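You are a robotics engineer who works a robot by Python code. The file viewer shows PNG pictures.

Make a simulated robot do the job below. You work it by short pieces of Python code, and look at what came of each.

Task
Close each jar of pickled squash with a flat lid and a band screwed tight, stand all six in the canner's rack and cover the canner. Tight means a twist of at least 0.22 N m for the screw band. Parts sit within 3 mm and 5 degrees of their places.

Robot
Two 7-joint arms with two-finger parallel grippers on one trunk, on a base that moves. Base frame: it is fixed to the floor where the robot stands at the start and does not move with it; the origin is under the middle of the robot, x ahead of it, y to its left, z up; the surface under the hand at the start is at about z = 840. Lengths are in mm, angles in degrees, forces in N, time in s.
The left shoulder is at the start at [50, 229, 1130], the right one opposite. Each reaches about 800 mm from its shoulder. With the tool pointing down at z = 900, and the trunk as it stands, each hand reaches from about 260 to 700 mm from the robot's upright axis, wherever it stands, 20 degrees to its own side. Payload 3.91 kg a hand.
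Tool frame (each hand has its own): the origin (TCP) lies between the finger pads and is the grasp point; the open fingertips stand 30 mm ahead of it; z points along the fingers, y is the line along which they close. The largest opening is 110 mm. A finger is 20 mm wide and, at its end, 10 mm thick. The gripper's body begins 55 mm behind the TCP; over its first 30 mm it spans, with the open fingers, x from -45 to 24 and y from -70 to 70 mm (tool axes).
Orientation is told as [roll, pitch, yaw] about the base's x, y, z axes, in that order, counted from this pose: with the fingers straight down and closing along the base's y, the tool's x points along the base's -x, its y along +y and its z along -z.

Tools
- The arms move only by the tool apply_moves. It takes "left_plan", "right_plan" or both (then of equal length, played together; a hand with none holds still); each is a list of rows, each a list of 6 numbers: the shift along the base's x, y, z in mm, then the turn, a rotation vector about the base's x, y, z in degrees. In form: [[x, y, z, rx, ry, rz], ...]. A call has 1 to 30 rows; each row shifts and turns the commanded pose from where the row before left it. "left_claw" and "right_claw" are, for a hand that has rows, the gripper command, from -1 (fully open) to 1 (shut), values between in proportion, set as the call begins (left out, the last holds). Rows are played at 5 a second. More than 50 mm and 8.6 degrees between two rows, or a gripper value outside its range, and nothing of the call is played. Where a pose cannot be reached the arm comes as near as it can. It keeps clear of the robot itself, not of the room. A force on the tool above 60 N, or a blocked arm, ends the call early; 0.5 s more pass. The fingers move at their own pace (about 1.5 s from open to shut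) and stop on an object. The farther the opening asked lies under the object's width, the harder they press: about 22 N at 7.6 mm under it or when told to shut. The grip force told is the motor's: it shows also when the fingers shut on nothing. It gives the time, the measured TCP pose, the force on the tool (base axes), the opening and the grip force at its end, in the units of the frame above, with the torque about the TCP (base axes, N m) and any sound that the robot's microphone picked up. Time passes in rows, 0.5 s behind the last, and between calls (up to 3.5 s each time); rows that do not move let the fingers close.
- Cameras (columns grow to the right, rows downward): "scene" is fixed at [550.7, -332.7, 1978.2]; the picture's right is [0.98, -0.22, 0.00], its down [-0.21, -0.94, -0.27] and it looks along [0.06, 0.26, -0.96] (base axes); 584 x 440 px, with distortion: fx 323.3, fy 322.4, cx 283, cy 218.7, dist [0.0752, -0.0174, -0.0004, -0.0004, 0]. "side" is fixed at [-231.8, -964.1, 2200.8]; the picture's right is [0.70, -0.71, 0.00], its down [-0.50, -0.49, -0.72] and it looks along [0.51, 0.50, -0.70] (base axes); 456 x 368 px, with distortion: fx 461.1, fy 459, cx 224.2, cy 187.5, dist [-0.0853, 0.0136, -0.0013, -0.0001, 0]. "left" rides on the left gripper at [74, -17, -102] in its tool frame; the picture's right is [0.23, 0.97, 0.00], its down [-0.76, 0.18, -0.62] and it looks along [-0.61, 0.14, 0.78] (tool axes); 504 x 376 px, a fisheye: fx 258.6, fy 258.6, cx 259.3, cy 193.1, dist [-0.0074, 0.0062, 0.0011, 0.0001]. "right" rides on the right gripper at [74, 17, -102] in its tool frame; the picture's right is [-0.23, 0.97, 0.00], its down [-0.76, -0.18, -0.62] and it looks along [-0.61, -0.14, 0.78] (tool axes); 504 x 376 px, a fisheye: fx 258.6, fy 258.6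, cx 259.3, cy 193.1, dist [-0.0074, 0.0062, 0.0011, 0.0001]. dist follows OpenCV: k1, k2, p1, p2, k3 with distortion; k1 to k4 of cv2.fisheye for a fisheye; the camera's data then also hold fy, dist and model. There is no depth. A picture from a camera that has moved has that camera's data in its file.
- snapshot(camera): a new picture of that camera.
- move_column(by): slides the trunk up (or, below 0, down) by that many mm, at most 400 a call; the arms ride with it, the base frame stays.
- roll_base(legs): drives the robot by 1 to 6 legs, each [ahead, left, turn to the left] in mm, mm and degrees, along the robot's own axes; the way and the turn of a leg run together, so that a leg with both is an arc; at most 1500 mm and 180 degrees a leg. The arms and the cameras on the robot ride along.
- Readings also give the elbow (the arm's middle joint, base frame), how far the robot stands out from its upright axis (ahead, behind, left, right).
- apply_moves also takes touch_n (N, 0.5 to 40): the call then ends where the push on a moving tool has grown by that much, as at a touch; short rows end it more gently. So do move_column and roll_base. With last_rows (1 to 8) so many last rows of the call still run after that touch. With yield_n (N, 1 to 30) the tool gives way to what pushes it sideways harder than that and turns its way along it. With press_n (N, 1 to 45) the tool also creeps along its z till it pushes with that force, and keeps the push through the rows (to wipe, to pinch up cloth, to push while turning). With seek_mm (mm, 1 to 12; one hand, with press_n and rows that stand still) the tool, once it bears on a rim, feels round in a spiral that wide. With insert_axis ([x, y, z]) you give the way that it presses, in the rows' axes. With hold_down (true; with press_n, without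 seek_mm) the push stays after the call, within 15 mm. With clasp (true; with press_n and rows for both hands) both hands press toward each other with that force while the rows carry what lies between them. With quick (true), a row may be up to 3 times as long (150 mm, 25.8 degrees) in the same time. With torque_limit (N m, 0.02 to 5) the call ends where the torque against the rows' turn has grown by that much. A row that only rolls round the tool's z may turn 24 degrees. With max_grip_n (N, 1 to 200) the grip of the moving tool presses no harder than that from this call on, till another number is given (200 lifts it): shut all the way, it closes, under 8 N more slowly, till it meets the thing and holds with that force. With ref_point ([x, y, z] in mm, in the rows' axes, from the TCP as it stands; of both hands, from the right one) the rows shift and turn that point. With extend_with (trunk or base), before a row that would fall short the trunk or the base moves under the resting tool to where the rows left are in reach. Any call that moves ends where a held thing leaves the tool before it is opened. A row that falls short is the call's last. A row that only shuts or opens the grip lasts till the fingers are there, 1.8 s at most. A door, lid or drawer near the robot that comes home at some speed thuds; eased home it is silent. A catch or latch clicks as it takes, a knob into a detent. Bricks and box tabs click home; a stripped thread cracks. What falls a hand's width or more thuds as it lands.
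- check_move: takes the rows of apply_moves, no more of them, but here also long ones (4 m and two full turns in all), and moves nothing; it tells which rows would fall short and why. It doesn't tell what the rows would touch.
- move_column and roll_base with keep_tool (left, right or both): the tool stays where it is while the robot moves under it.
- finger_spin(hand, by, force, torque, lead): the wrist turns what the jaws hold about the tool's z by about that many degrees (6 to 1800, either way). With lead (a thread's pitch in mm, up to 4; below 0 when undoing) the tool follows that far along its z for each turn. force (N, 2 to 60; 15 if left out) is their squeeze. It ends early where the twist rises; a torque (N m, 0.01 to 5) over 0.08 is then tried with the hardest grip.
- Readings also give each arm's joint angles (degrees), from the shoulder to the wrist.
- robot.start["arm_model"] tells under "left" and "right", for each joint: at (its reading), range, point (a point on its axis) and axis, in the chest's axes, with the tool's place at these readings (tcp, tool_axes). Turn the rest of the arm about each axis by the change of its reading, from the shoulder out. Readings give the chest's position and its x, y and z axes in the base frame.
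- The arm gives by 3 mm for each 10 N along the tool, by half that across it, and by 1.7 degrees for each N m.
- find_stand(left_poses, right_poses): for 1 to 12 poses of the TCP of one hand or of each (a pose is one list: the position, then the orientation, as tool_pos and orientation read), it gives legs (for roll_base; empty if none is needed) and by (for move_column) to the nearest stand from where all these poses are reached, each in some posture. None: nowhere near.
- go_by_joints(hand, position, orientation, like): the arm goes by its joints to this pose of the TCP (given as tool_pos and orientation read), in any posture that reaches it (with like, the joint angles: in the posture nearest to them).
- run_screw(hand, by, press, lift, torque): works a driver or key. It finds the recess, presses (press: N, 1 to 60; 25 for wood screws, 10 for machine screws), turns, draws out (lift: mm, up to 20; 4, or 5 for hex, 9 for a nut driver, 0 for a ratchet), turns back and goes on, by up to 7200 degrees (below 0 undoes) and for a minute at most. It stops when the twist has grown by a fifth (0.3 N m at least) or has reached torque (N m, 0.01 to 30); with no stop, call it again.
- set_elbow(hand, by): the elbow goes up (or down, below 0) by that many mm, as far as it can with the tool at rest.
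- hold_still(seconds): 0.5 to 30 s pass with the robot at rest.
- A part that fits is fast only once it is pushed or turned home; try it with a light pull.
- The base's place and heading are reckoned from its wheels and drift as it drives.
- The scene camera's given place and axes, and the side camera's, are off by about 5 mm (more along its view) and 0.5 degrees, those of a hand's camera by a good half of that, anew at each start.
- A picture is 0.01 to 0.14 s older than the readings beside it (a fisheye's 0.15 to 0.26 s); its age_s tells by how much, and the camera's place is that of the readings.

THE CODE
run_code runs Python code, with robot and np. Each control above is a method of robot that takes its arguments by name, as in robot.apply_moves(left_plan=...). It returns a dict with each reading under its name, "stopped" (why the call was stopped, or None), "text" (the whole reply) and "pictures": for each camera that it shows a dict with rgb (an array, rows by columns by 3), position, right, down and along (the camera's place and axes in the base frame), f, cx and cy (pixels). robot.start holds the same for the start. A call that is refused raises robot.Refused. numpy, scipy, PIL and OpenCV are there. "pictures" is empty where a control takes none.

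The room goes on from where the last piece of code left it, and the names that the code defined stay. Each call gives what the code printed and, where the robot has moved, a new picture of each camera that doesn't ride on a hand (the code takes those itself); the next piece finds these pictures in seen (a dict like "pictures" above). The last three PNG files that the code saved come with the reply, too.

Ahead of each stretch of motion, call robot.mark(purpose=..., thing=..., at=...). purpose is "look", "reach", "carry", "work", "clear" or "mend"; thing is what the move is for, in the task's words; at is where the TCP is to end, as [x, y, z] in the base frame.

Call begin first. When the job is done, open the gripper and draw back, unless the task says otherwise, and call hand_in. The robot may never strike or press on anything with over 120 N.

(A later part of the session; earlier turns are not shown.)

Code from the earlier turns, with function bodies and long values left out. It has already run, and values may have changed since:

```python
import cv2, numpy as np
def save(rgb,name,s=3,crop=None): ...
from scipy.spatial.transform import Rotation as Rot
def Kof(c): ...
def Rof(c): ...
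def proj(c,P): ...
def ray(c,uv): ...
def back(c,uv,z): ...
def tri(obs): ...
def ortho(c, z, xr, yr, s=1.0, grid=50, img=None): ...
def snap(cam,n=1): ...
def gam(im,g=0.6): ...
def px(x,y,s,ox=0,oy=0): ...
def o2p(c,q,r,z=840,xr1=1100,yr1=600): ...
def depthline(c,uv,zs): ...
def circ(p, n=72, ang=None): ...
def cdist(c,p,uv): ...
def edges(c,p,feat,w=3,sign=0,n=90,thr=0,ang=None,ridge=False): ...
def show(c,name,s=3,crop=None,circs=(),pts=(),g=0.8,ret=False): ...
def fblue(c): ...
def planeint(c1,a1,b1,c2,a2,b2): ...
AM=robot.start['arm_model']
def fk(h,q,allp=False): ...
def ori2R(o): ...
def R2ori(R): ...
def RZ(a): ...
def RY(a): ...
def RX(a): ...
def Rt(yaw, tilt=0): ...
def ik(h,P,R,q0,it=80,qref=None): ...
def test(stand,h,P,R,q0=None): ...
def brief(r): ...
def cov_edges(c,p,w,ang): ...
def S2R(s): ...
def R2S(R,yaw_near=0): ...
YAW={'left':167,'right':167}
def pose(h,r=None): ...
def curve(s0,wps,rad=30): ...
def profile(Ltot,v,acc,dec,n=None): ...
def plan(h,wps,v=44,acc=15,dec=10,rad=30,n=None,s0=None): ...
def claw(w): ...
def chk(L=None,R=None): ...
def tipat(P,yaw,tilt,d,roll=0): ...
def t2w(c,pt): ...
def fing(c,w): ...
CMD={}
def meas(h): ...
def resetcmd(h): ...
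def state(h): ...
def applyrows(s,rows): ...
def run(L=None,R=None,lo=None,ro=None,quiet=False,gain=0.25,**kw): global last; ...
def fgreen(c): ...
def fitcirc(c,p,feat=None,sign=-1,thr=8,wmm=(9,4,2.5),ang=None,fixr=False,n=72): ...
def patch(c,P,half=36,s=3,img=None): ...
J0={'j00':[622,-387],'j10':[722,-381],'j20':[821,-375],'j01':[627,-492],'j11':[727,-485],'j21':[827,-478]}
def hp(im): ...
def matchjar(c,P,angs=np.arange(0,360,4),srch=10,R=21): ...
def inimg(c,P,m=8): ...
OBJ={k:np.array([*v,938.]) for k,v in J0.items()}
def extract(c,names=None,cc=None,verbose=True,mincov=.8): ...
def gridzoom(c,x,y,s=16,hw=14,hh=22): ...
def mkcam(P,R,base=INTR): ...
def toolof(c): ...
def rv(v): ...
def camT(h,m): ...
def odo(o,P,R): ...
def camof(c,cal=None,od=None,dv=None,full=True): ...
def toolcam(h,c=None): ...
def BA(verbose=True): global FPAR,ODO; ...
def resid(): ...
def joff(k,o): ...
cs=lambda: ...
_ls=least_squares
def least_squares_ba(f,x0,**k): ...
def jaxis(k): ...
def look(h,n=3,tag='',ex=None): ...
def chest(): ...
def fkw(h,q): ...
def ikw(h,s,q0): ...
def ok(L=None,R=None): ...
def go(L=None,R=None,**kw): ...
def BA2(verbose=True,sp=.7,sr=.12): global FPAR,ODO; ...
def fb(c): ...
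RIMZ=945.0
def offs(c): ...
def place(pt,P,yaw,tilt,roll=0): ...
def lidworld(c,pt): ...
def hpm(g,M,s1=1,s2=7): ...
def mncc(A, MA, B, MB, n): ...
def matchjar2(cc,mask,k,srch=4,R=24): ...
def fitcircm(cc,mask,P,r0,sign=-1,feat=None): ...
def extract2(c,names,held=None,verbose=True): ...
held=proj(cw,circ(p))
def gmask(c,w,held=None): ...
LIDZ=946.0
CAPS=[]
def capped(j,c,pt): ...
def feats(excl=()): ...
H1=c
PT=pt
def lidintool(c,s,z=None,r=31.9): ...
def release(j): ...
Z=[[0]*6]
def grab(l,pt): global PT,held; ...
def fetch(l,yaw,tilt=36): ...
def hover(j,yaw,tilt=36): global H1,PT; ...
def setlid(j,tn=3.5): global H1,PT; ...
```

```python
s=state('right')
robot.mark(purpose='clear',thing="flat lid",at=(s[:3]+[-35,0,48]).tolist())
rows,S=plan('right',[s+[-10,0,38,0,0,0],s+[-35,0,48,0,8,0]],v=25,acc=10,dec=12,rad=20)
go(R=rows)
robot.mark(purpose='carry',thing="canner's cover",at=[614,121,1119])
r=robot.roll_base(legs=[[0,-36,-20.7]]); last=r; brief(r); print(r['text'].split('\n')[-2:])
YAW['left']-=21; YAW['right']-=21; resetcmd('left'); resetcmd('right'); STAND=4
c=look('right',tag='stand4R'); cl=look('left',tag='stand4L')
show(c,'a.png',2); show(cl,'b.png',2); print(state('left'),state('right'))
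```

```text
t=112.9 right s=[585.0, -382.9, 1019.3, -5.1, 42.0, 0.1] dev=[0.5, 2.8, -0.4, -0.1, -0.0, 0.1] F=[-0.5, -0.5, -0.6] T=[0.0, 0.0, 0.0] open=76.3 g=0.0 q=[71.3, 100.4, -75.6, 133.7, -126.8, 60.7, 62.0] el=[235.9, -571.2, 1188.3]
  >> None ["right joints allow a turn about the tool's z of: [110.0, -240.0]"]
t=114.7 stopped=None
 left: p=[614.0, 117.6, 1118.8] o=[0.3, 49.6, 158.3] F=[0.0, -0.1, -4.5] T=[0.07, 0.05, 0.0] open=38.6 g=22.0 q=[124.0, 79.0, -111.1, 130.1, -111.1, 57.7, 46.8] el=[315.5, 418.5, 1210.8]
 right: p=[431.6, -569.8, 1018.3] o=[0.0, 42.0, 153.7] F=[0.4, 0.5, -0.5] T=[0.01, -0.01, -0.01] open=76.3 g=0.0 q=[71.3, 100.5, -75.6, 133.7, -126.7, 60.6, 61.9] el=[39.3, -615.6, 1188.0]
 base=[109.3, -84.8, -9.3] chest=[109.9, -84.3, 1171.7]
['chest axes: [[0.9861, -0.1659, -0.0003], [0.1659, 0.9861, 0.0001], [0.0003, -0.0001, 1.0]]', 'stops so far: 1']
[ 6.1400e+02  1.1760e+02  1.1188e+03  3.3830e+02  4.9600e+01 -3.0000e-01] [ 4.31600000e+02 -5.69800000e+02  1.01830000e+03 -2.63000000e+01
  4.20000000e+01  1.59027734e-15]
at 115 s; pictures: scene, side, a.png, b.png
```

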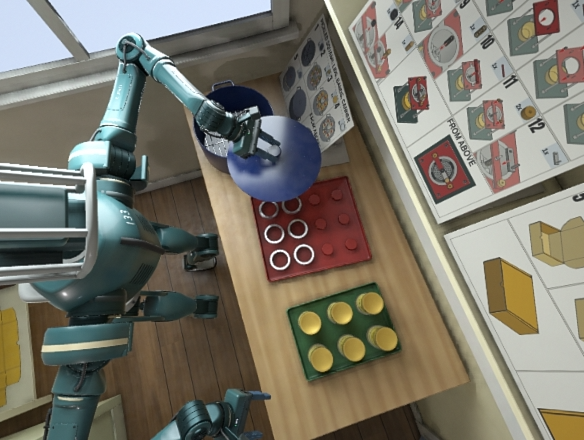

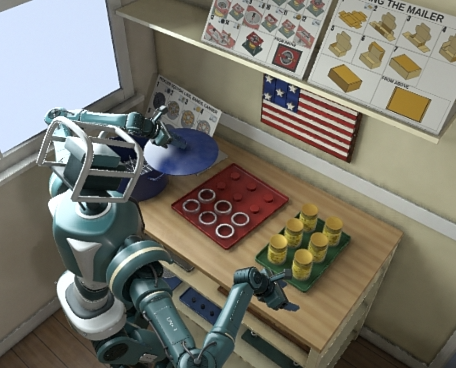

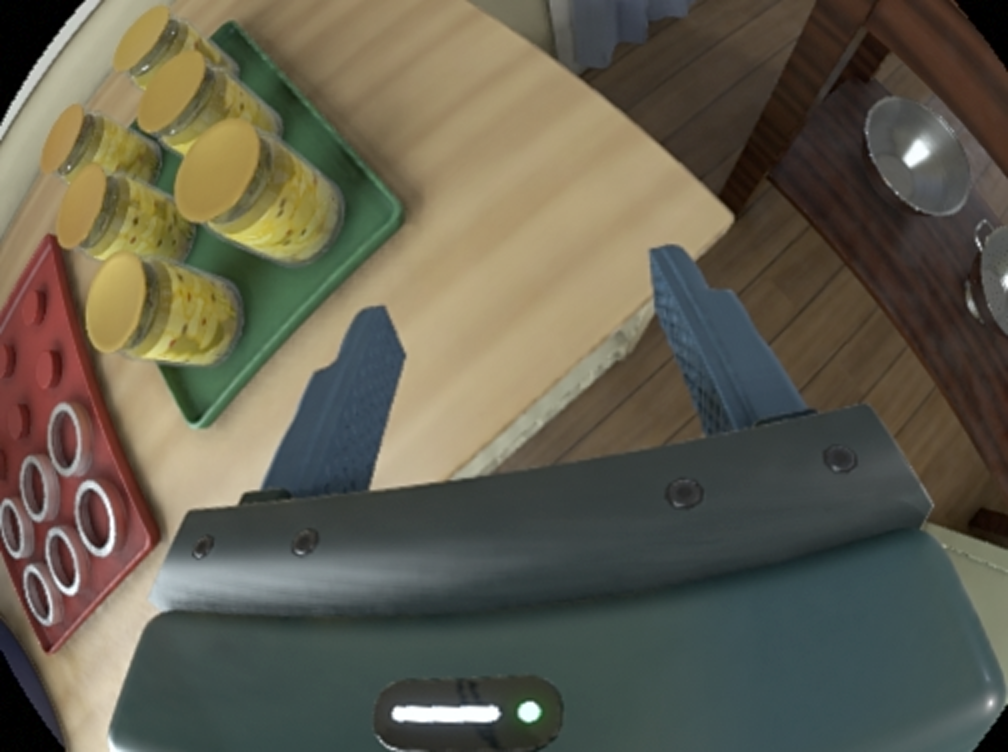

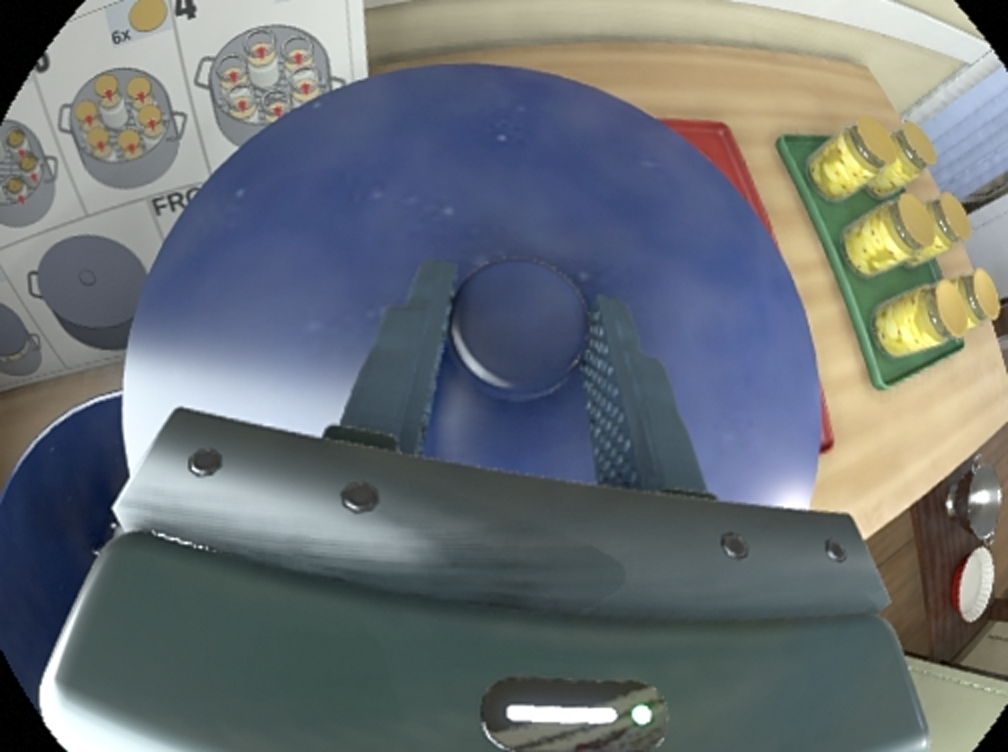

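```python
LEFT_LIDS=[]; extract2(c,feats()); extract2(cl,CAPS); BA2()
JT=80; JGZ=893; JD=12
def jgrasp(j,yaw): return tipat([*jaxis(j),JGZ],yaw,JT,JD)
g=jgrasp('j00',4); preR=g.copy(); preR[:3]+=[-85*np.cos(np.radians(4)),-85*np.sin(np.radians(4)),8]
s=state('right'); midR=(s+preR)/2; midR[0]-=5; midR[2]+=5
rowsR,SR=plan('right',[midR,preR],v=30,acc=10,dec=8,rad=150); print(len(rowsR))
rowsL,SL=plan('left',[[700,-45,1060,338,49.6,0],[845,-64,990,338,49.6,0],[849,-66,945,338,49.6,0]],v=28,acc=7,dec=5,rad=[90,35]); print(len(rowsL))
chk(rowsL,rowsR)
W=np.array([480,-215.])
wk=tipat([*W,JGZ-3],50,JT,JD)
chk(R=plan('right',[midR,preR,g,g+[0,0,22,0,0,0],wk+[0,0,25,0,0,0],wk],v=70,acc=70,dec=70,rad=1)[0])
g2=jgrasp('j21',-12)
chk(R=plan('right',[midR,preR,g2],v=70,acc=70,dec=70,rad=1)[0])
q=np.array(last['right_joint angles'])
for s_ in list(SR[::3])+[preR,g,wk]:
    q,e,a=ikw('right',s_,q); print(s_.round(),q.round(),round(e),fkw('right',q)[2][3].round())
```

```text
stand4R {'b00': ([0.66, -5.86], 53), 'b01': ([0.23, -5.98], 64), 'b02': ([-0.57, -5.7], 69), 'b11': ([-0.23, -6.44], 58), 'b12': ([-0.71, -6.11], 71), 'c01': ([-4.09, -5.21], 51), 'c00': ([-3.1, -3.23], 32)}
stand4L {'c01': ([-6.01, -3.01], 50), 'c10': ([-4.8, -2.02], 34), 'c00': ([-4.61, -2.53], 40)}
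chi 0.48 fp [ 0.82 -0.33] {'left': [-0.38, -0.92, -0.71, -0.04, -0.0, 0.11], 'right': [-1.55, 0.21, 0.27, -0.12, 0.13, -0.06]}
{'b00': [581.2, 16.1, 860.5], 'b01': [580.8, -77.8, 860.5], 'b02': [580.6, -171.8, 860.5], 'b10': [666.3, 15.8, 860.5], 'b11': [665.7, -78.3, 860.5], 'b12': [665.5, -172.1, 860.5], 'c00': [624.9, -389.0, 945.9], 'c01': [633.3, -494.3, 945.9], 'c10': [725.6, -383.4, 945.9], 'c11': [732.2, -488.3, 945.9], 'c20': [825.0, -376.3, 945.9], 'c21': [832.8, -481.2, 945.9], 'j00': [627.6, -389.7, 928.7], 'j01': [631.2, -495.0, 928.7], 'j10': [727.2, -384.5, 928.7], 'j11': [731.7, -486.8, 928.7], 'j20': [825.7, -378.4, 928.7], 'j21': [833.2, -479.7, 928.7], 'l00': [751.0, 15.4, 862.7], 'l01': [751.2, -78.2, 862.7], 'l02': [750.4, -172.5, 862.7], 'l10': [835.9, 14.8, 862.7], 'l11': [850.2, -77.4, 862.7], 'l12': [837.9, -171.7, 862.7]}
last dv [ 0.2  -0.18  0.19 -0.05 -0.08  0.05]
12
18
18 rows: right hand would fall short: row 5, 6, 7, 8, 9, 10, 11, 12 (row 5: joint 5 at its end (1 is at the shoulder); short by 11.0 mm and 2.0 degrees; another posture of the arm reaches the last pose; with extend_with the robot looks for a place from which the rows are in reach)
10 rows: right hand would fall short: row 2, 3, 4, 5, 6, 7, 8, 9, 10 (row 2: joint 5 at its end (1 is at the shoulder); short by 25.0 mm and 5.0 degrees; another posture of the arm reaches the last pose; with extend_with the robot looks for a place from which the rows are in reach)
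9 rows: right hand would fall short: row 2, 3, 4, 5, 6, 7, 8, 9 (row 2: joint 5 at its end (1 is at the shoulder); short by 22.0 mm and 5.0 degrees; another posture of the arm reaches the last pose; with extend_with the robot looks for a place from which the rows are in reach)
[ 435. -564. 1015.  -25.   43.    0.] [  61.  101.  -68.  134. -130.   58.   65.] 0 [  40. -617. 1197.]
[ 459. -516.  985.  -17.   54.    0.] [  86.   95. -105.  138. -157.   52.   77.] 0 [  62. -623. 1167.]
[ 489. -462.  950.   -7.   66.    0.] [  -8.   -1.   21.  135. -156.   65.  -19.] 0 [  98. -318.  862.]
[ 520. -412.  914.    1.   77.    0.] [ -12.   -4.   15.  125. -141.   44.  -38.] 0 [  77. -292.  865.]
[ 529. -397.  903.    4.   80.    0.] [ -13.   -2.   12.  121. -135.   37.  -43.] 0 [  71. -302.  866.]
[ 614. -391.  895.    4.   80.    0.] [   2.   -4.   10.  106. -140.   36.  -43.] 0 [ 152. -303.  863.]
[ 472. -224.  892.   50.   80.    0.] [ -9.  33. -21. 120. -94.  32. -59.] 0 [  72. -477.  909.]
at 115 s; pictures: scene, side
```

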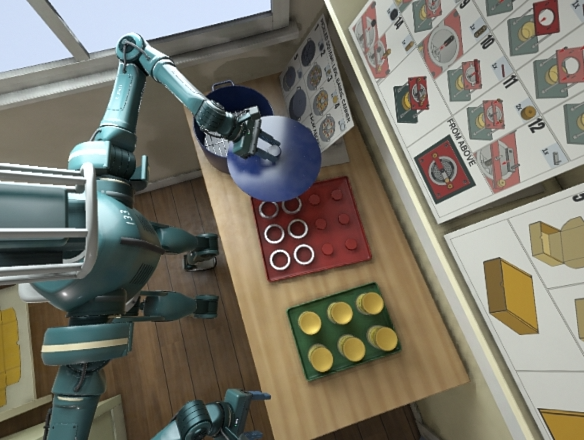

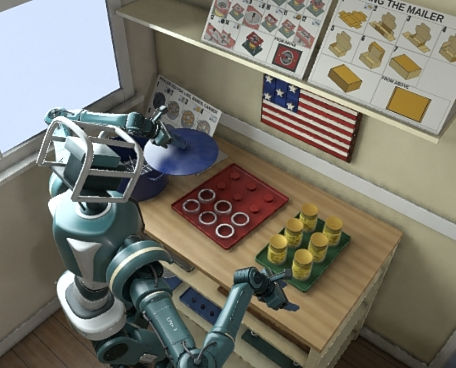

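```python
def ik_sw(h,s,q0,elz):
    # IK with a wanted elbow height
    rg=np.array(AM[h]['range']); R=S2R(s)
    def f(q):
        P,T,pts=fkw(h,q); return np.r_[P-s[:3],200*Rot.from_matrix(R@T.T).as_rotvec(),.2*(pts[3][2]-elz),.003*(q-q0)]
    r=_ls(f,np.clip(q0,rg[:,0]+1,rg[:,1]-1),bounds=(rg[:,0],rg[:,1])); return r.x,np.linalg.norm(r.fun[:6]),fkw(h,r.x)[2][3]
W=np.array([485,-215.])
poses={'pre':np.array([500,-400,940,4,80,0.]),'j00':jgrasp('j00',4),'j01':jgrasp('j01',0),'j10':jgrasp('j10',0),'j11':jgrasp('j11',-5),'j20':jgrasp('j20',-5),'j21':jgrasp('j21',-12),'w20':tipat([*W,890],20,80,12),'w35':tipat([*W,890],35,80,12),'w50':tipat([*W,890],50,80,12)}
for elz in (1130,1050,980):
    print(elz)
    for k,s_ in poses.items():
        q,e,el=ik_sw('right',s_,np.array([30,60,-70,110,-10,-45,-80.]),elz); print('  ',k,q.round(),round(e,1),el.round())
```

```text
1130
   pre [  71.   74. -118.  130.  -47.  -54.  -61.] 0.0 [ 166. -623. 1130.]
   j00 [  82.   50. -129.  106.  -40.  -55.  -47.] 0.0 [ 287. -577. 1130.]
   j01 [  79.   60. -124.   97.  -50.  -43.  -38.] 0.0 [ 239. -603. 1130.]
   j10 [  84.   34. -128.   85.  -30.  -50.  -42.] 0.0 [ 352. -522. 1130.]
   j11 [  83.   41. -128.   77.  -37.  -42.  -34.] 0.0 [ 326. -548. 1130.]
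   j20 [  85.   12. -144.   53.  -15.  -40.  -27.] 0.0 [ 412. -418. 1130.]
   j21 [  83.   15. -147.   42.  -16.  -34.  -20.] 0.9 [ 403. -437. 1117.]
   w20 [  84.   28. -147.  128.  -41.  -85.  -52.] 0.3 [ 372. -496. 1125.]
   w35 [  84.   41. -144.  125.  -58.  -60.  -49.] 0.0 [ 325. -549. 1130.]
   w50 [  83.   49. -137.  119.  -83.  -38.  -32.] 0.0 [ 289. -577. 1130.]
1050
   pre [  2.  69. -41. 130. -41. -39. -83.] 0.0 [  93. -603. 1050.]
   j00 [ 49.  56. -86. 106. -41. -41. -68.] 0.0 [ 221. -586. 1050.]
   j01 [ 38.  62. -68.  97. -49. -28. -60.] 0.0 [ 179. -598. 1050.]
   j10 [ 61.  41. -92.  85. -34. -39. -66.] 0.0 [ 301. -541. 1050.]
   j11 [ 57.  47. -84.  77. -39. -29. -61.] 0.0 [ 274. -560. 1050.]
   j20 [ 66.  22. -94.  53. -31. -32. -62.] 0.0 [ 371. -458. 1050.]
   j21 [ 65.  24. -90.  42. -37. -25. -55.] 0.0 [ 365. -468. 1050.]
   w20 [  61.   45. -119.  128.  -49.  -67.  -71.] 0.0 [ 280. -556. 1050.]
   w35 [  52.   56. -105.  125.  -60.  -37.  -67.] 0.0 [ 225. -585. 1050.]
   w50 [ 46.  60. -92. 119. -95. -15. -33.] 0.0 [ 202. -593. 1050.]
980
   pre [ -16.   52.  -15.  130.  -24.  -28. -113.] 0.0 [  46. -551.  980.]
   j00 [ 22.  50. -50. 106. -34. -30. -93.] 0.0 [ 174. -557.  980.]
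   j01 [ 14.  51. -32.  97. -29. -16. -98.] 0.0 [ 146. -562.  980.]
   j10 [ 40.  37. -60.  85. -31. -30. -92.] 0.0 [ 263. -518.  980.]
   j11 [ 36.  40. -48.  77. -29. -19. -96.] 0.0 [ 244. -530.  980.]
   j20 [ 48.  16. -51.  53. -36. -21. -96.] 0.0 [ 339. -429.  980.]
   j21 [  48.   14.  -30.   42.  -41.  -11. -107.] 0.0 [ 342. -422.  980.]
   w20 [ 27.  50. -82. 128. -50. -49. -89.] 0.0 [ 183. -555.  980.]
   w35 [ 14.  53. -62. 125. -45. -19. -96.] 0.0 [ 140. -562.  980.]
   w50 [ 12.  53. -51. 119. -70.   7. -69.] 0.0 [ 135. -562.  980.]
at 115 s; pictures: none, as the robot has not moved
```

```python
qnow=np.array(last['right_joint angles'])
preJ=np.array([505,-398,935,4,80,0.])
for elz in (1060,1100):
    qb,e,el=ik_sw('right',preJ,np.array([30,60,-70,110,-40,-45,-80.]),elz); print(qb.round())
    for t in np.linspace(0,1,9):
        P,T,pts=fkw('right',qnow+(qb-qnow)*t)
        G=np.array([P+T@[x,y,z] for x,y,z in[(10,50,30),(10,-50,30),(-10,50,30),(-10,-50,30),(-45,70,-55),(-45,-70,-55),(24,70,-55),(24,-70,-55),(95,30,-102),(95,0,-102)]])
        print('   ',P.round(),T[:,2].round(2),'low',G[:,2].min().round(),'xmax',G[:,0].max().round(),'wrist',pts[5].round())
```

```text
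[ 13.  71. -53. 129. -43. -42. -78.]
    [ 431. -570. 1020.] [ 0.6  -0.3  -0.74] low 991.0 xmax 478.0 wrist [ 317. -513. 1161.]
    [ 449. -501.  993.] [ 0.63  0.01 -0.77] low 959.0 xmax 480.0 wrist [ 329. -503. 1140.]
    [ 459. -436.  981.] [ 0.64  0.29 -0.71] low 944.0 xmax 496.0 wrist [ 337. -491. 1117.]
    [ 466. -383.  984.] [ 0.65  0.5  -0.57] low 946.0 xmax 514.0 wrist [ 343. -479. 1092.]
    [ 476. -350.  993.] [ 0.69  0.61 -0.39] low 957.0 xmax 529.0 wrist [ 345. -466. 1067.]
    [ 489. -337. 1001.] [ 0.77  0.61 -0.21] low 955.0 xmax 543.0 wrist [ 343. -453. 1041.]
    [ 502. -345.  997.] [ 0.86  0.5  -0.1 ] low 947.0 xmax 554.0 wrist [ 338. -439. 1016.]
    [ 510. -367.  975.] [ 0.95  0.3  -0.08] low 928.0 xmax 555.0 wrist [ 330. -425.  991.]
    [ 505. -398.  935.] [ 0.98  0.07 -0.17] low 900.0 xmax 540.0 wrist [ 318. -411.  968.]
[ 46.  74. -91. 129. -46. -49. -67.]
    [ 431. -570. 1020.] [ 0.6  -0.3  -0.74] low 991.0 xmax 478.0 wrist [ 317. -513. 1161.]
    [ 448. -502.  991.] [ 0.64  0.02 -0.77] low 956.0 xmax 480.0 wrist [ 327. -505. 1137.]
    [ 458. -439.  980.] [ 0.65  0.29 -0.7 ] low 941.0 xmax 494.0 wrist [ 333. -495. 1113.]
    [ 465. -390.  982.] [ 0.67  0.49 -0.55] low 943.0 xmax 511.0 wrist [ 338. -483. 1088.]
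    [ 475. -360.  991.] [ 0.72  0.59 -0.38] low 951.0 xmax 527.0 wrist [ 339. -471. 1063.]
    [ 488. -349.  996.] [ 0.79  0.57 -0.22] low 947.0 xmax 541.0 wrist [ 338. -458. 1038.]
    [ 501. -355.  991.] [ 0.88  0.47 -0.12] low 939.0 xmax 551.0 wrist [ 334. -443. 1014.]
    [ 508. -373.  971.] [ 0.95  0.29 -0.1 ] low 923.0 xmax 552.0 wrist [ 327. -427.  990.]
    [ 505. -398.  935.] [ 0.98  0.07 -0.17] low 900.0 xmax 540.0 wrist [ 318. -411.  968.]
at 115 s; pictures: none, as the robot has not moved
```

```python
robot.mark(purpose='reach',thing="jar of pickled squash",at=preJ[:3].tolist())
r=robot.go_by_joints(hand='right',position=preJ[:3].tolist(),orientation=R2ori(S2R(preJ)).tolist(),like=[13,71,-53,129,-43,-42,-78]); last=r; brief(r)
YAW['right']=4; CMD['right']=preJ.copy(); print(meas('right').round(1))
robot.mark(purpose='carry',thing="canner's cover",at=[847,-72,930])
rowsL,SL=plan('left',[[700,-50,1060,338,49.6,0],[843,-70,990,338,49.6,0],[847,-72,945,338,49.6,0]],v=28,acc=7,dec=5,rad=[90,35])
go(L=rowsL+Z)
c=look('right',tag='prej00'); extract2(c,feats()); cl=look('left',tag='coverhover'); BA2()
show(camof(c),'a.png',2.5,circs=[[*jaxis(k),z,r_] for k in('j00','j01') for z,r_ in((RIMZ,30.9),(846,34),(915,34))]); show(cl,'b.png',2)
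```

```text
t=118.0 stopped=None
 left: p=[614.3, 117.6, 1118.7] o=[0.3, 49.6, 158.3] F=[-0.5, -0.1, -3.8] T=[0.02, 0.05, 0.0] open=38.6 g=22.0 q=[123.8, 79.0, -110.6, 130.0, -110.8, 58.0, 46.7] el=[313.0, 416.2, 1208.7]
 right: p=[506.1, -398.1, 935.3] o=[0.7, 80.2, -175.5] F=[0.3, -0.4, -0.4] T=[0.01, 0.04, 0.02] open=76.3 g=0.1 q=[12.0, 70.8, -52.3, 129.3, -43.1, -41.9, -78.1] el=[107.5, -608.1, 1059.4]
 base=[109.3, -84.9, -9.3] chest=[111.1, -83.2, 1170.7]
[ 5.061e+02 -3.981e+02  9.353e+02  4.500e+00  8.020e+01 -7.000e-01]
t=122.4 left s=[848.9, -73.6, 944.2, 338.2, 49.6, -0.2] dev=[1.9, -1.6, -0.8, 0.2, -0.0, -0.2] F=[0.9, -0.5, -3.7] T=[0.01, 0.1, 0.02] open=38.6 g=21.8 q=[90.1, 20.7, -112.1, 60.0, -118.2, 30.4, 52.6] el=[502.5, 176.9, 1159.9]
  >> None ["left joints allow a turn about the tool's z of: [240.0, -160.0]"]
prej00 {'b00': ([1.0, 2.17], 39), 'b01': ([1.68, 2.04], 61), 'b02': ([1.69, 1.98], 65), 'b11': ([0.76, 2.17], 40), 'b12': ([0.94, 2.46], 44)}
chi 0.46 fp [ 0.91 -0.43] {'left': [-0.26, -0.9, -1.04, -0.06, -0.0, 0.12], 'right': [-1.41, 0.24, -0.16, -0.11, 0.13, -0.06]}
{'b00': [581.7, 17.5, 860.9], 'b01': [581.5, -76.5, 860.9], 'b02': [581.4, -170.4, 860.9], 'b10': [666.7, 17.3, 860.9], 'b11': [666.3, -76.7, 860.9], 'b12': [666.3, -170.5, 860.9], 'c00': [626.0, -387.6, 946.5], 'c01': [634.6, -492.8, 946.5], 'c10': [726.6, -381.7, 946.5], 'c11': [733.5, -486.6, 946.5], 'c20': [826.1, -374.5, 946.5], 'c21': [834.1, -479.3, 946.5], 'j00': [628.8, -388.2, 929.1], 'j01': [632.6, -493.5, 929.1], 'j10': [728.4, -382.8, 929.1], 'j11': [733.1, -485.1, 929.1], 'j20': [826.9, -376.5, 929.1], 'j21': [834.5, -477.7, 929.1], 'l00': [751.4, 17.0, 863.1], 'l01': [751.7, -76.5, 863.1], 'l02': [751.2, -170.8, 863.1], 'l10': [836.3, 16.7, 863.1], 'l11': [850.8, -75.5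, 863.1], 'l12': [838.7, -169.8, 863.1]}
last dv [-0.45 -0.6   0.14 -0.01 -0.02 -0.03]
at 122 s; pictures: scene, side, a.png, b.png
```

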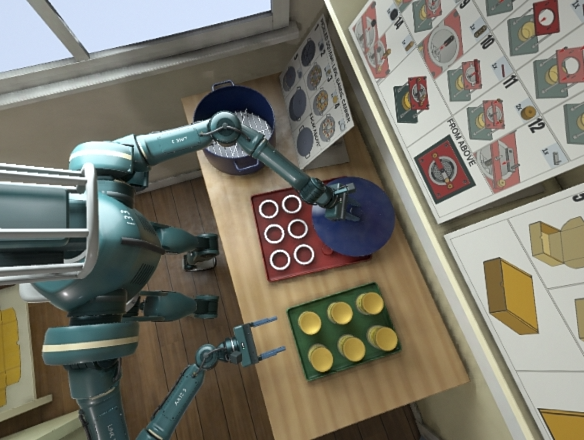

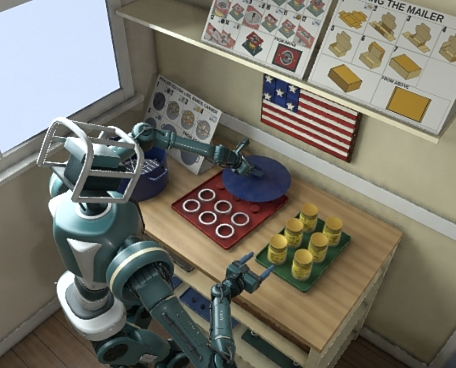

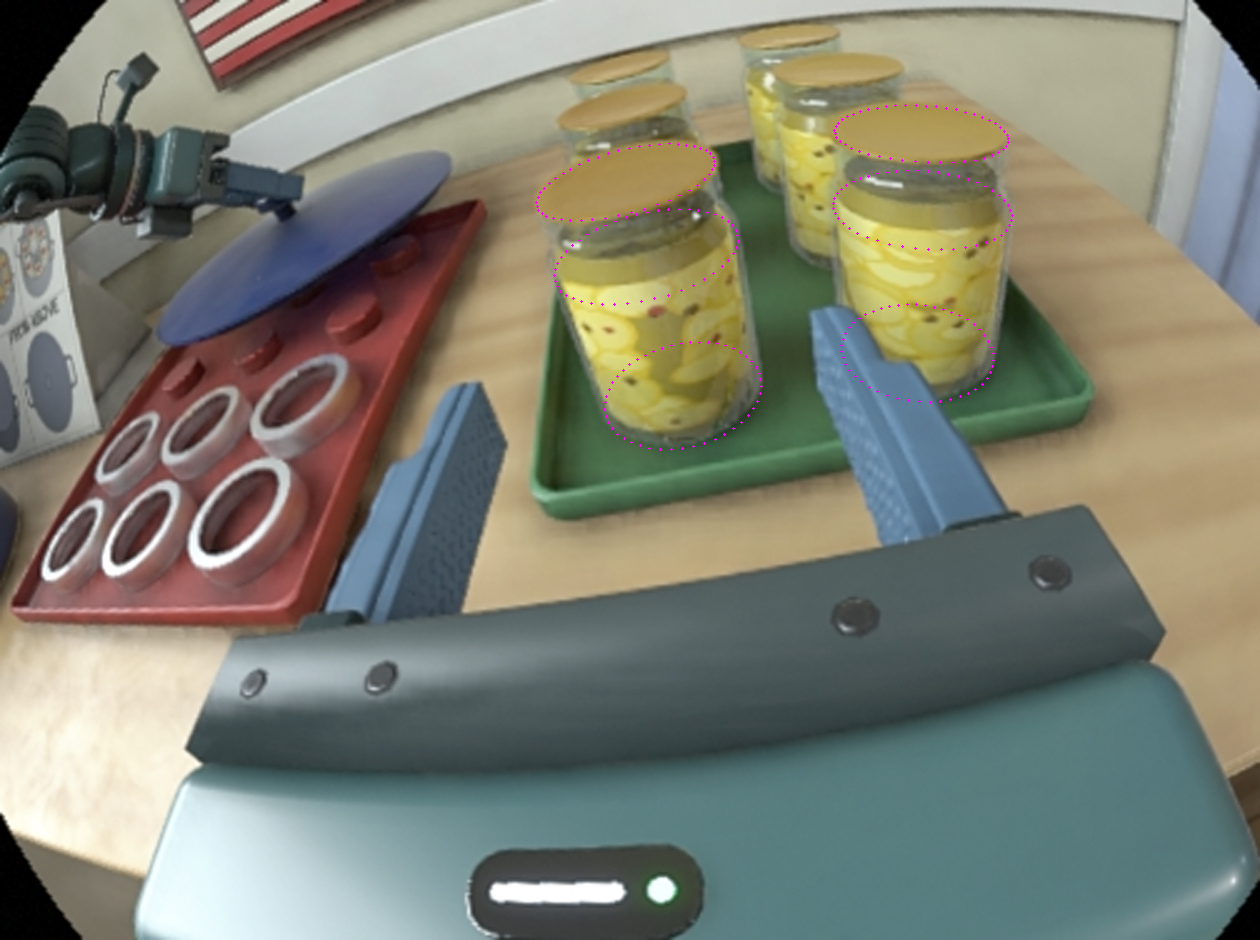

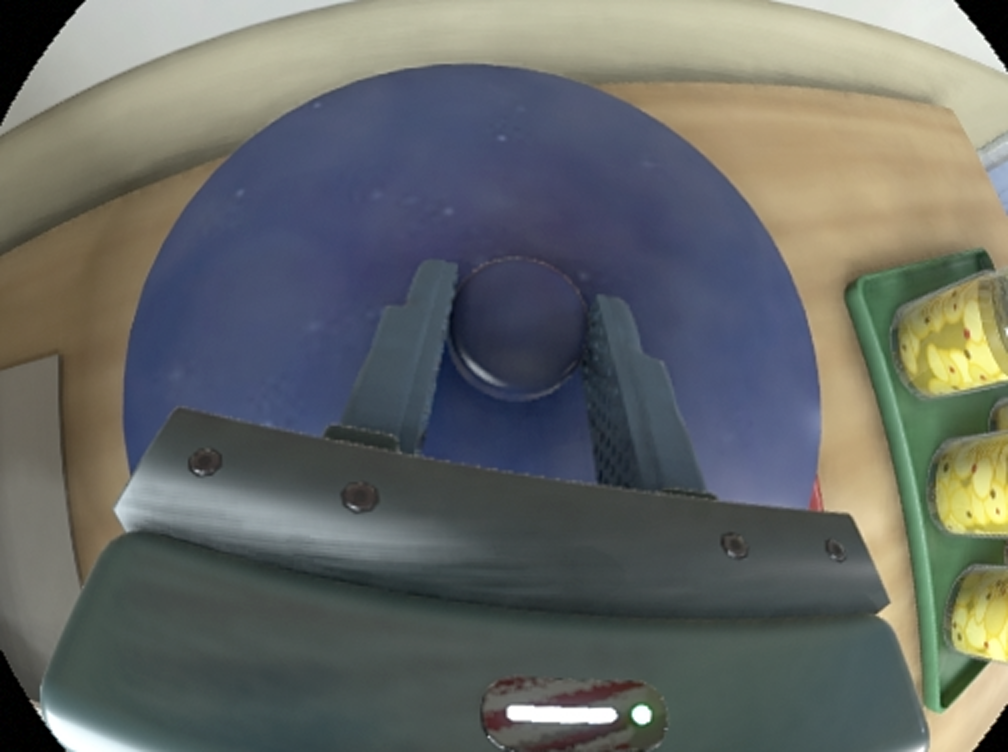

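```python
show(c,'a.png',8,(45,40,205,160),g=.55); show(c,'b.png',7,(205,30,415,190),g=.9)
r=go(L=[[0,0,-3,0,0,0]]*9,touch_n=2)
```

```text
t=124.8 left s=[848.0, -72.4, 921.4, 338.2, 49.8, -0.0] dev=[1.0, -0.4, 3.4, 0.2, 0.2, 0.0] F=[0.2, 0.4, -1.7] T=[0.08, 0.01, 0.01] open=38.6 g=21.9 q=[87.7, 19.8, -113.3, 58.3, -121.1, 28.1, 55.3] el=[502.5, 169.2, 1147.8]
  >> stopped in row 9 (left hand): the force on the tool changed by as much as was asked; the commanded pose now lies on the row's line, as far along as the tool got ["left joints allow a turn about the tool's z of: [250.0, -160.0]", "stopped in row 9 (left hand): the force on the tool changed by as much as was asked; the commanded pose now lies on the row's line, as far along as the tool got"]
at 125 s; pictures: scene, side, a.png, b.png
```

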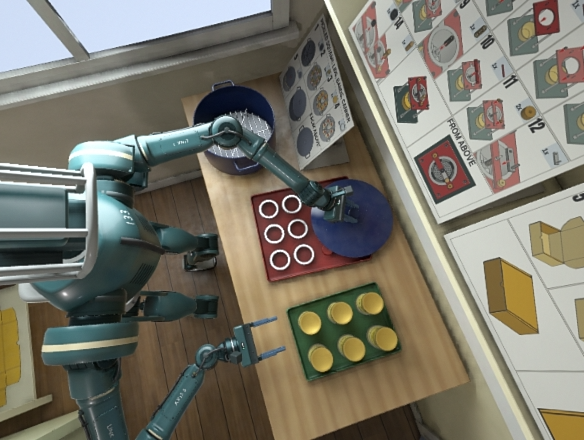

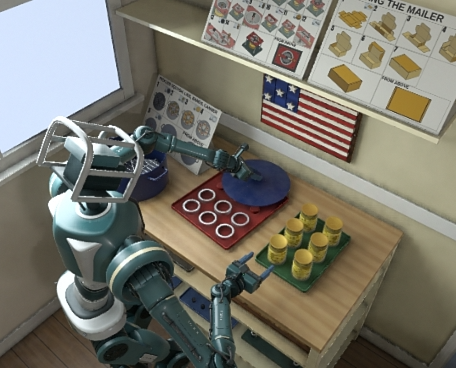

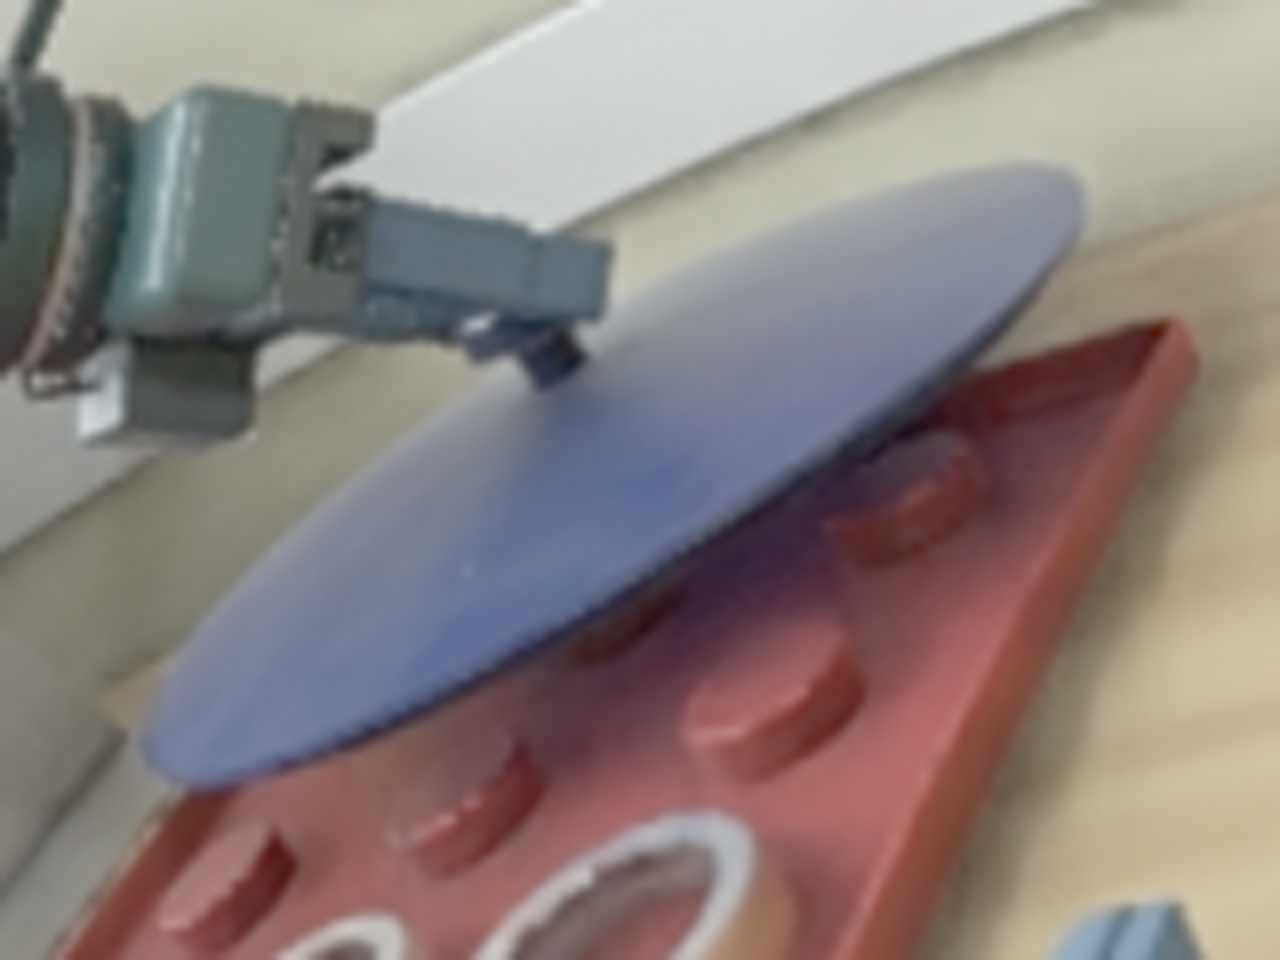

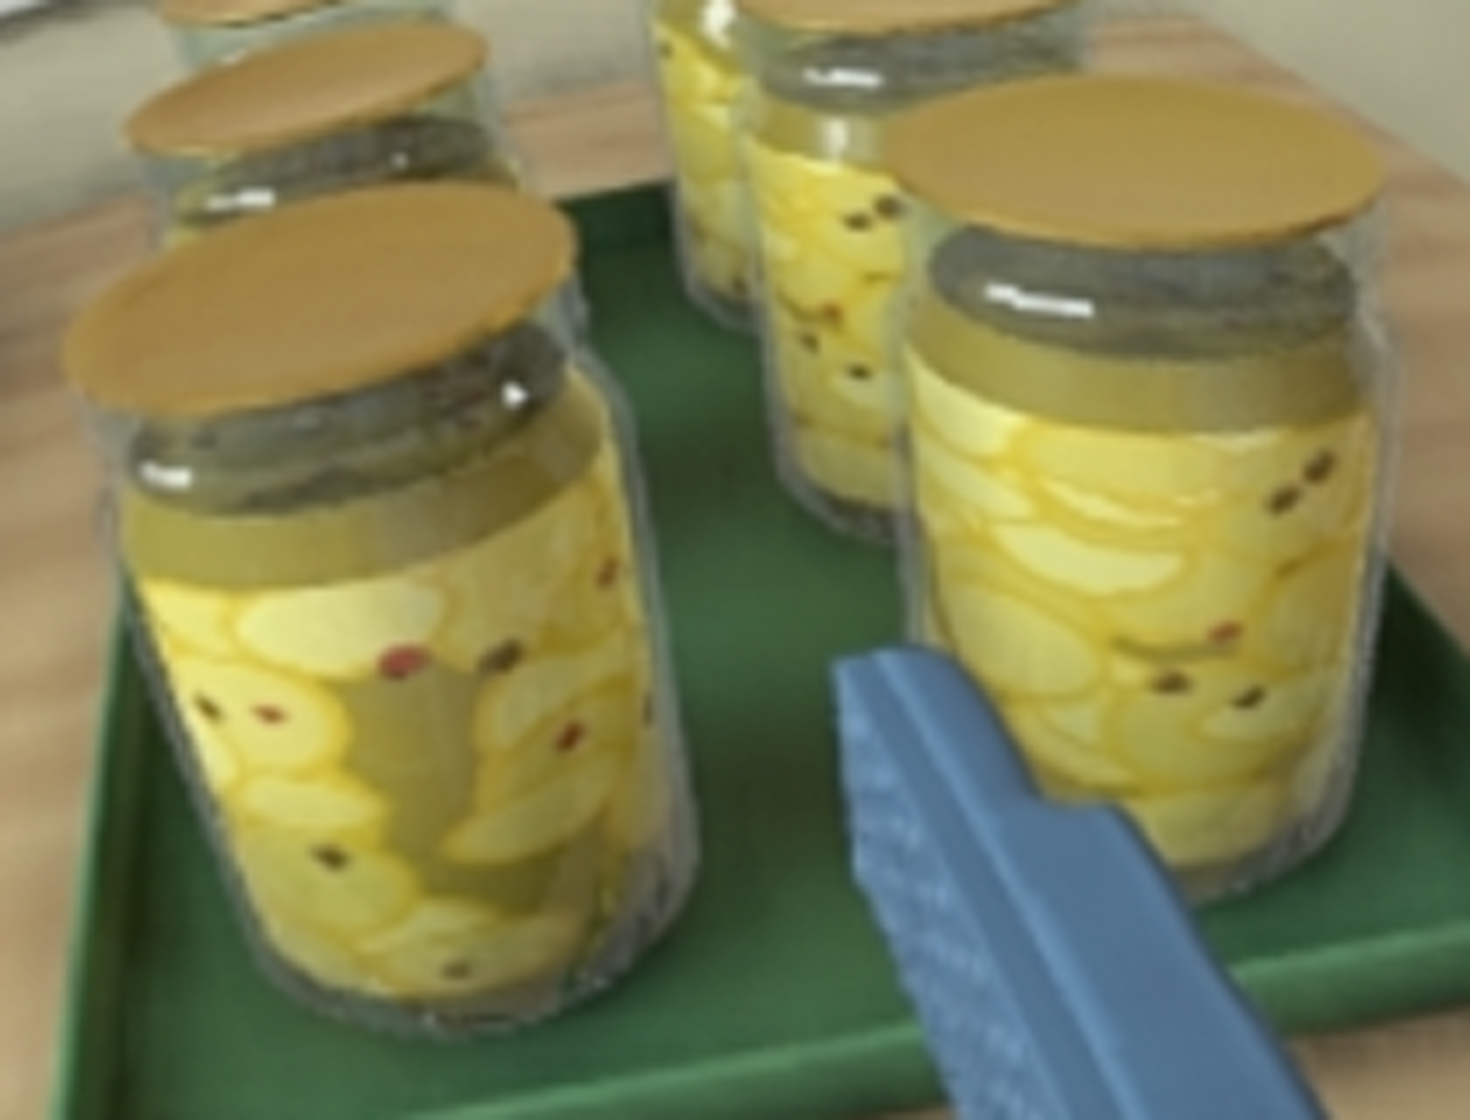

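```python
CMD['left'][:2]=[847,-72]; CMD['left'][3:]=[338,49.6,0]
r=go(L=[[.6,0,-1.2,0,.6,0]]*4,touch_n=3.5)
c=look('right',tag='coverdown'); show(c,'a.png',8,(45,40,205,160),g=.55)
```

```text
t=126.0 left s=[848.5, -72.7, 921.7, 338.2, 48.7, -0.0] dev=[-0.9, -0.7, 5.1, -0.8, 1.3, 1.3] F=[-0.2, 0.8, -1.6] T=[0.17, -0.11, 0.0] open=38.6 g=21.7 q=[87.9, 19.4, -113.4, 57.4, -118.0, 28.5, 52.5] el=[505.1, 170.5, 1150.1]
  >> stopped in row 3 (left hand): the force on the tool changed by as much as was asked; the commanded pose now lies on the row's line, as far along as the tool got ["left joints allow a turn about the tool's z of: [240.0, -160.0]", "stopped in row 3 (left hand): the force on the tool changed by as much as was asked; the commanded pose now lies on the row's line, as far along as the tool got"]
at 126 s; pictures: scene, side, a.png
```

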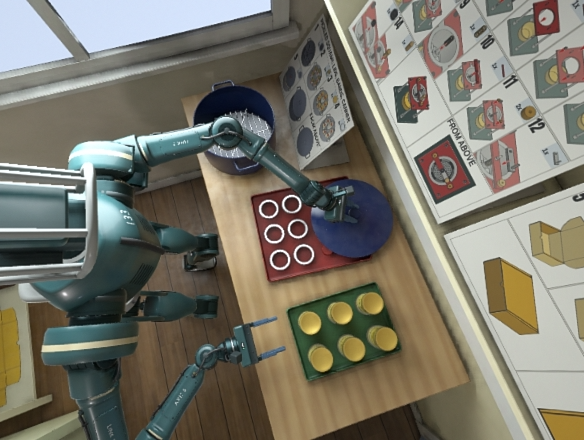

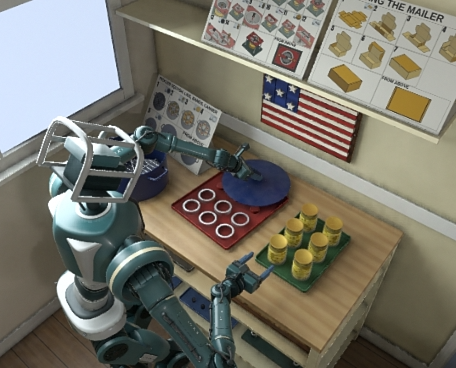

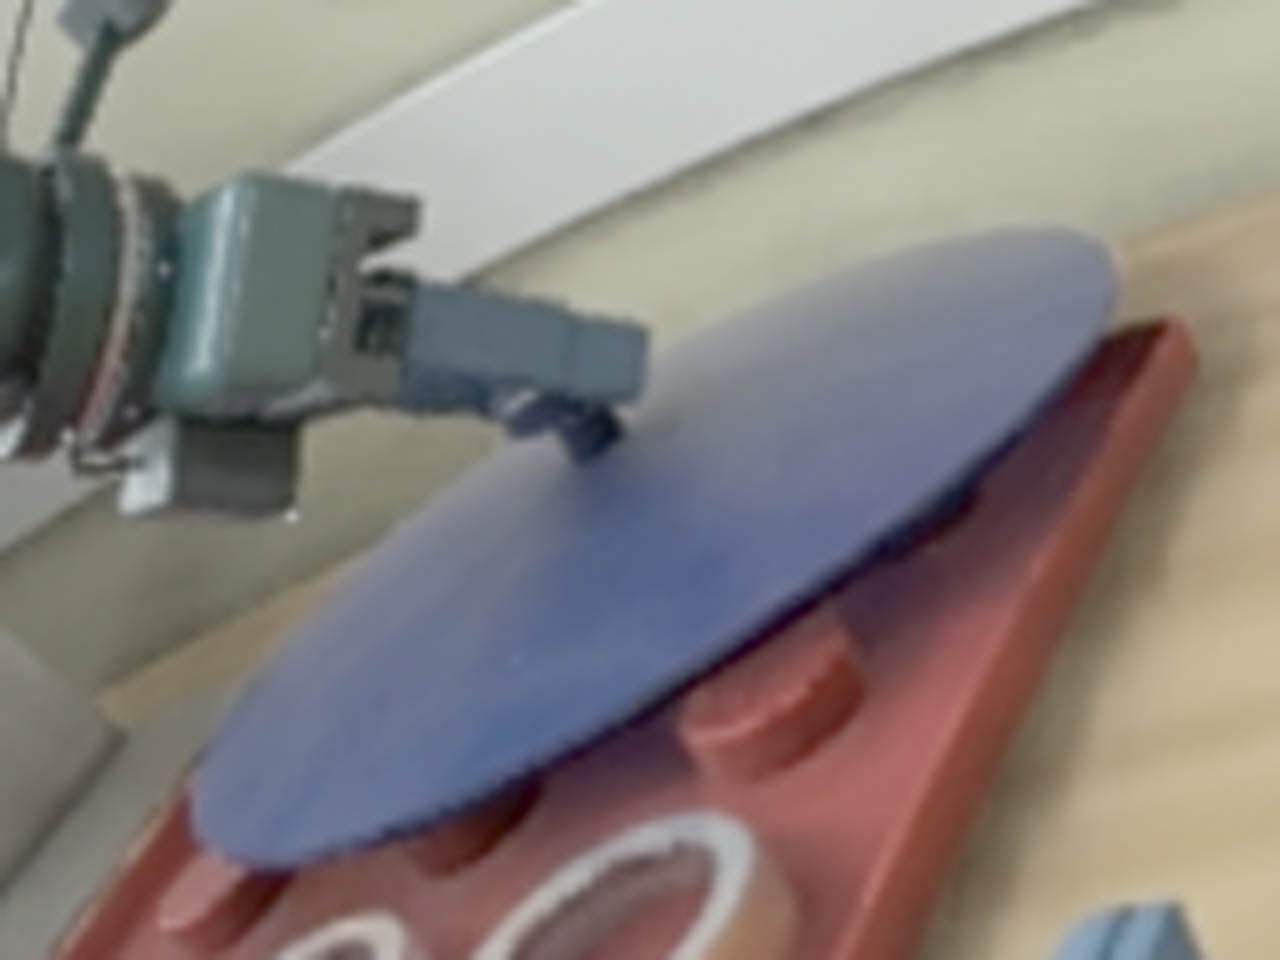

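```python
cl=look('left',tag='coverdownL'); CL=camof(cl); CR=camof(c)
def fitcover(views,p,fixr=None):
    p=np.array(p,float)
    for w in (8,4,2.5):
        E=[(cc,edges(cc,p,fblue(cc),w,-1,thr=5,ang=ang)) for cc,ang in views]
        r=_ls(lambda p:np.r_[np.concatenate([cdist(c_,p,e) for c_,e in E]),(p[3]-fixr)*20 if fixr else 0],p,loss='cauchy',f_scale=.6,x_scale=[1,1,1,1,.01,.01]); p=r.x
    print(np.round(p,3),np.median(np.abs(r.fun)).round(2),[len(e) for _,e in E]); return p,E
p,E=fitcover([(CL,np.arange(-140,70,4)),(CR,np.r_[np.arange(-200,-150,4),np.arange(-80,-20,4)])],[862,-77,871,142.5,0,0])
show(CR,'a.png',8,(45,40,205,160),[p],E[1][1],g=.55); show(CL,'b.png',2,None,[p],E[0][1])
```

```text
[ 8.60292e+02 -7.83300e+01  8.69740e+02  1.44163e+02 -2.00000e-03
 -8.00000e-03] 0.16 [49, 23]
at 126 s; pictures: a.png, b.png
```

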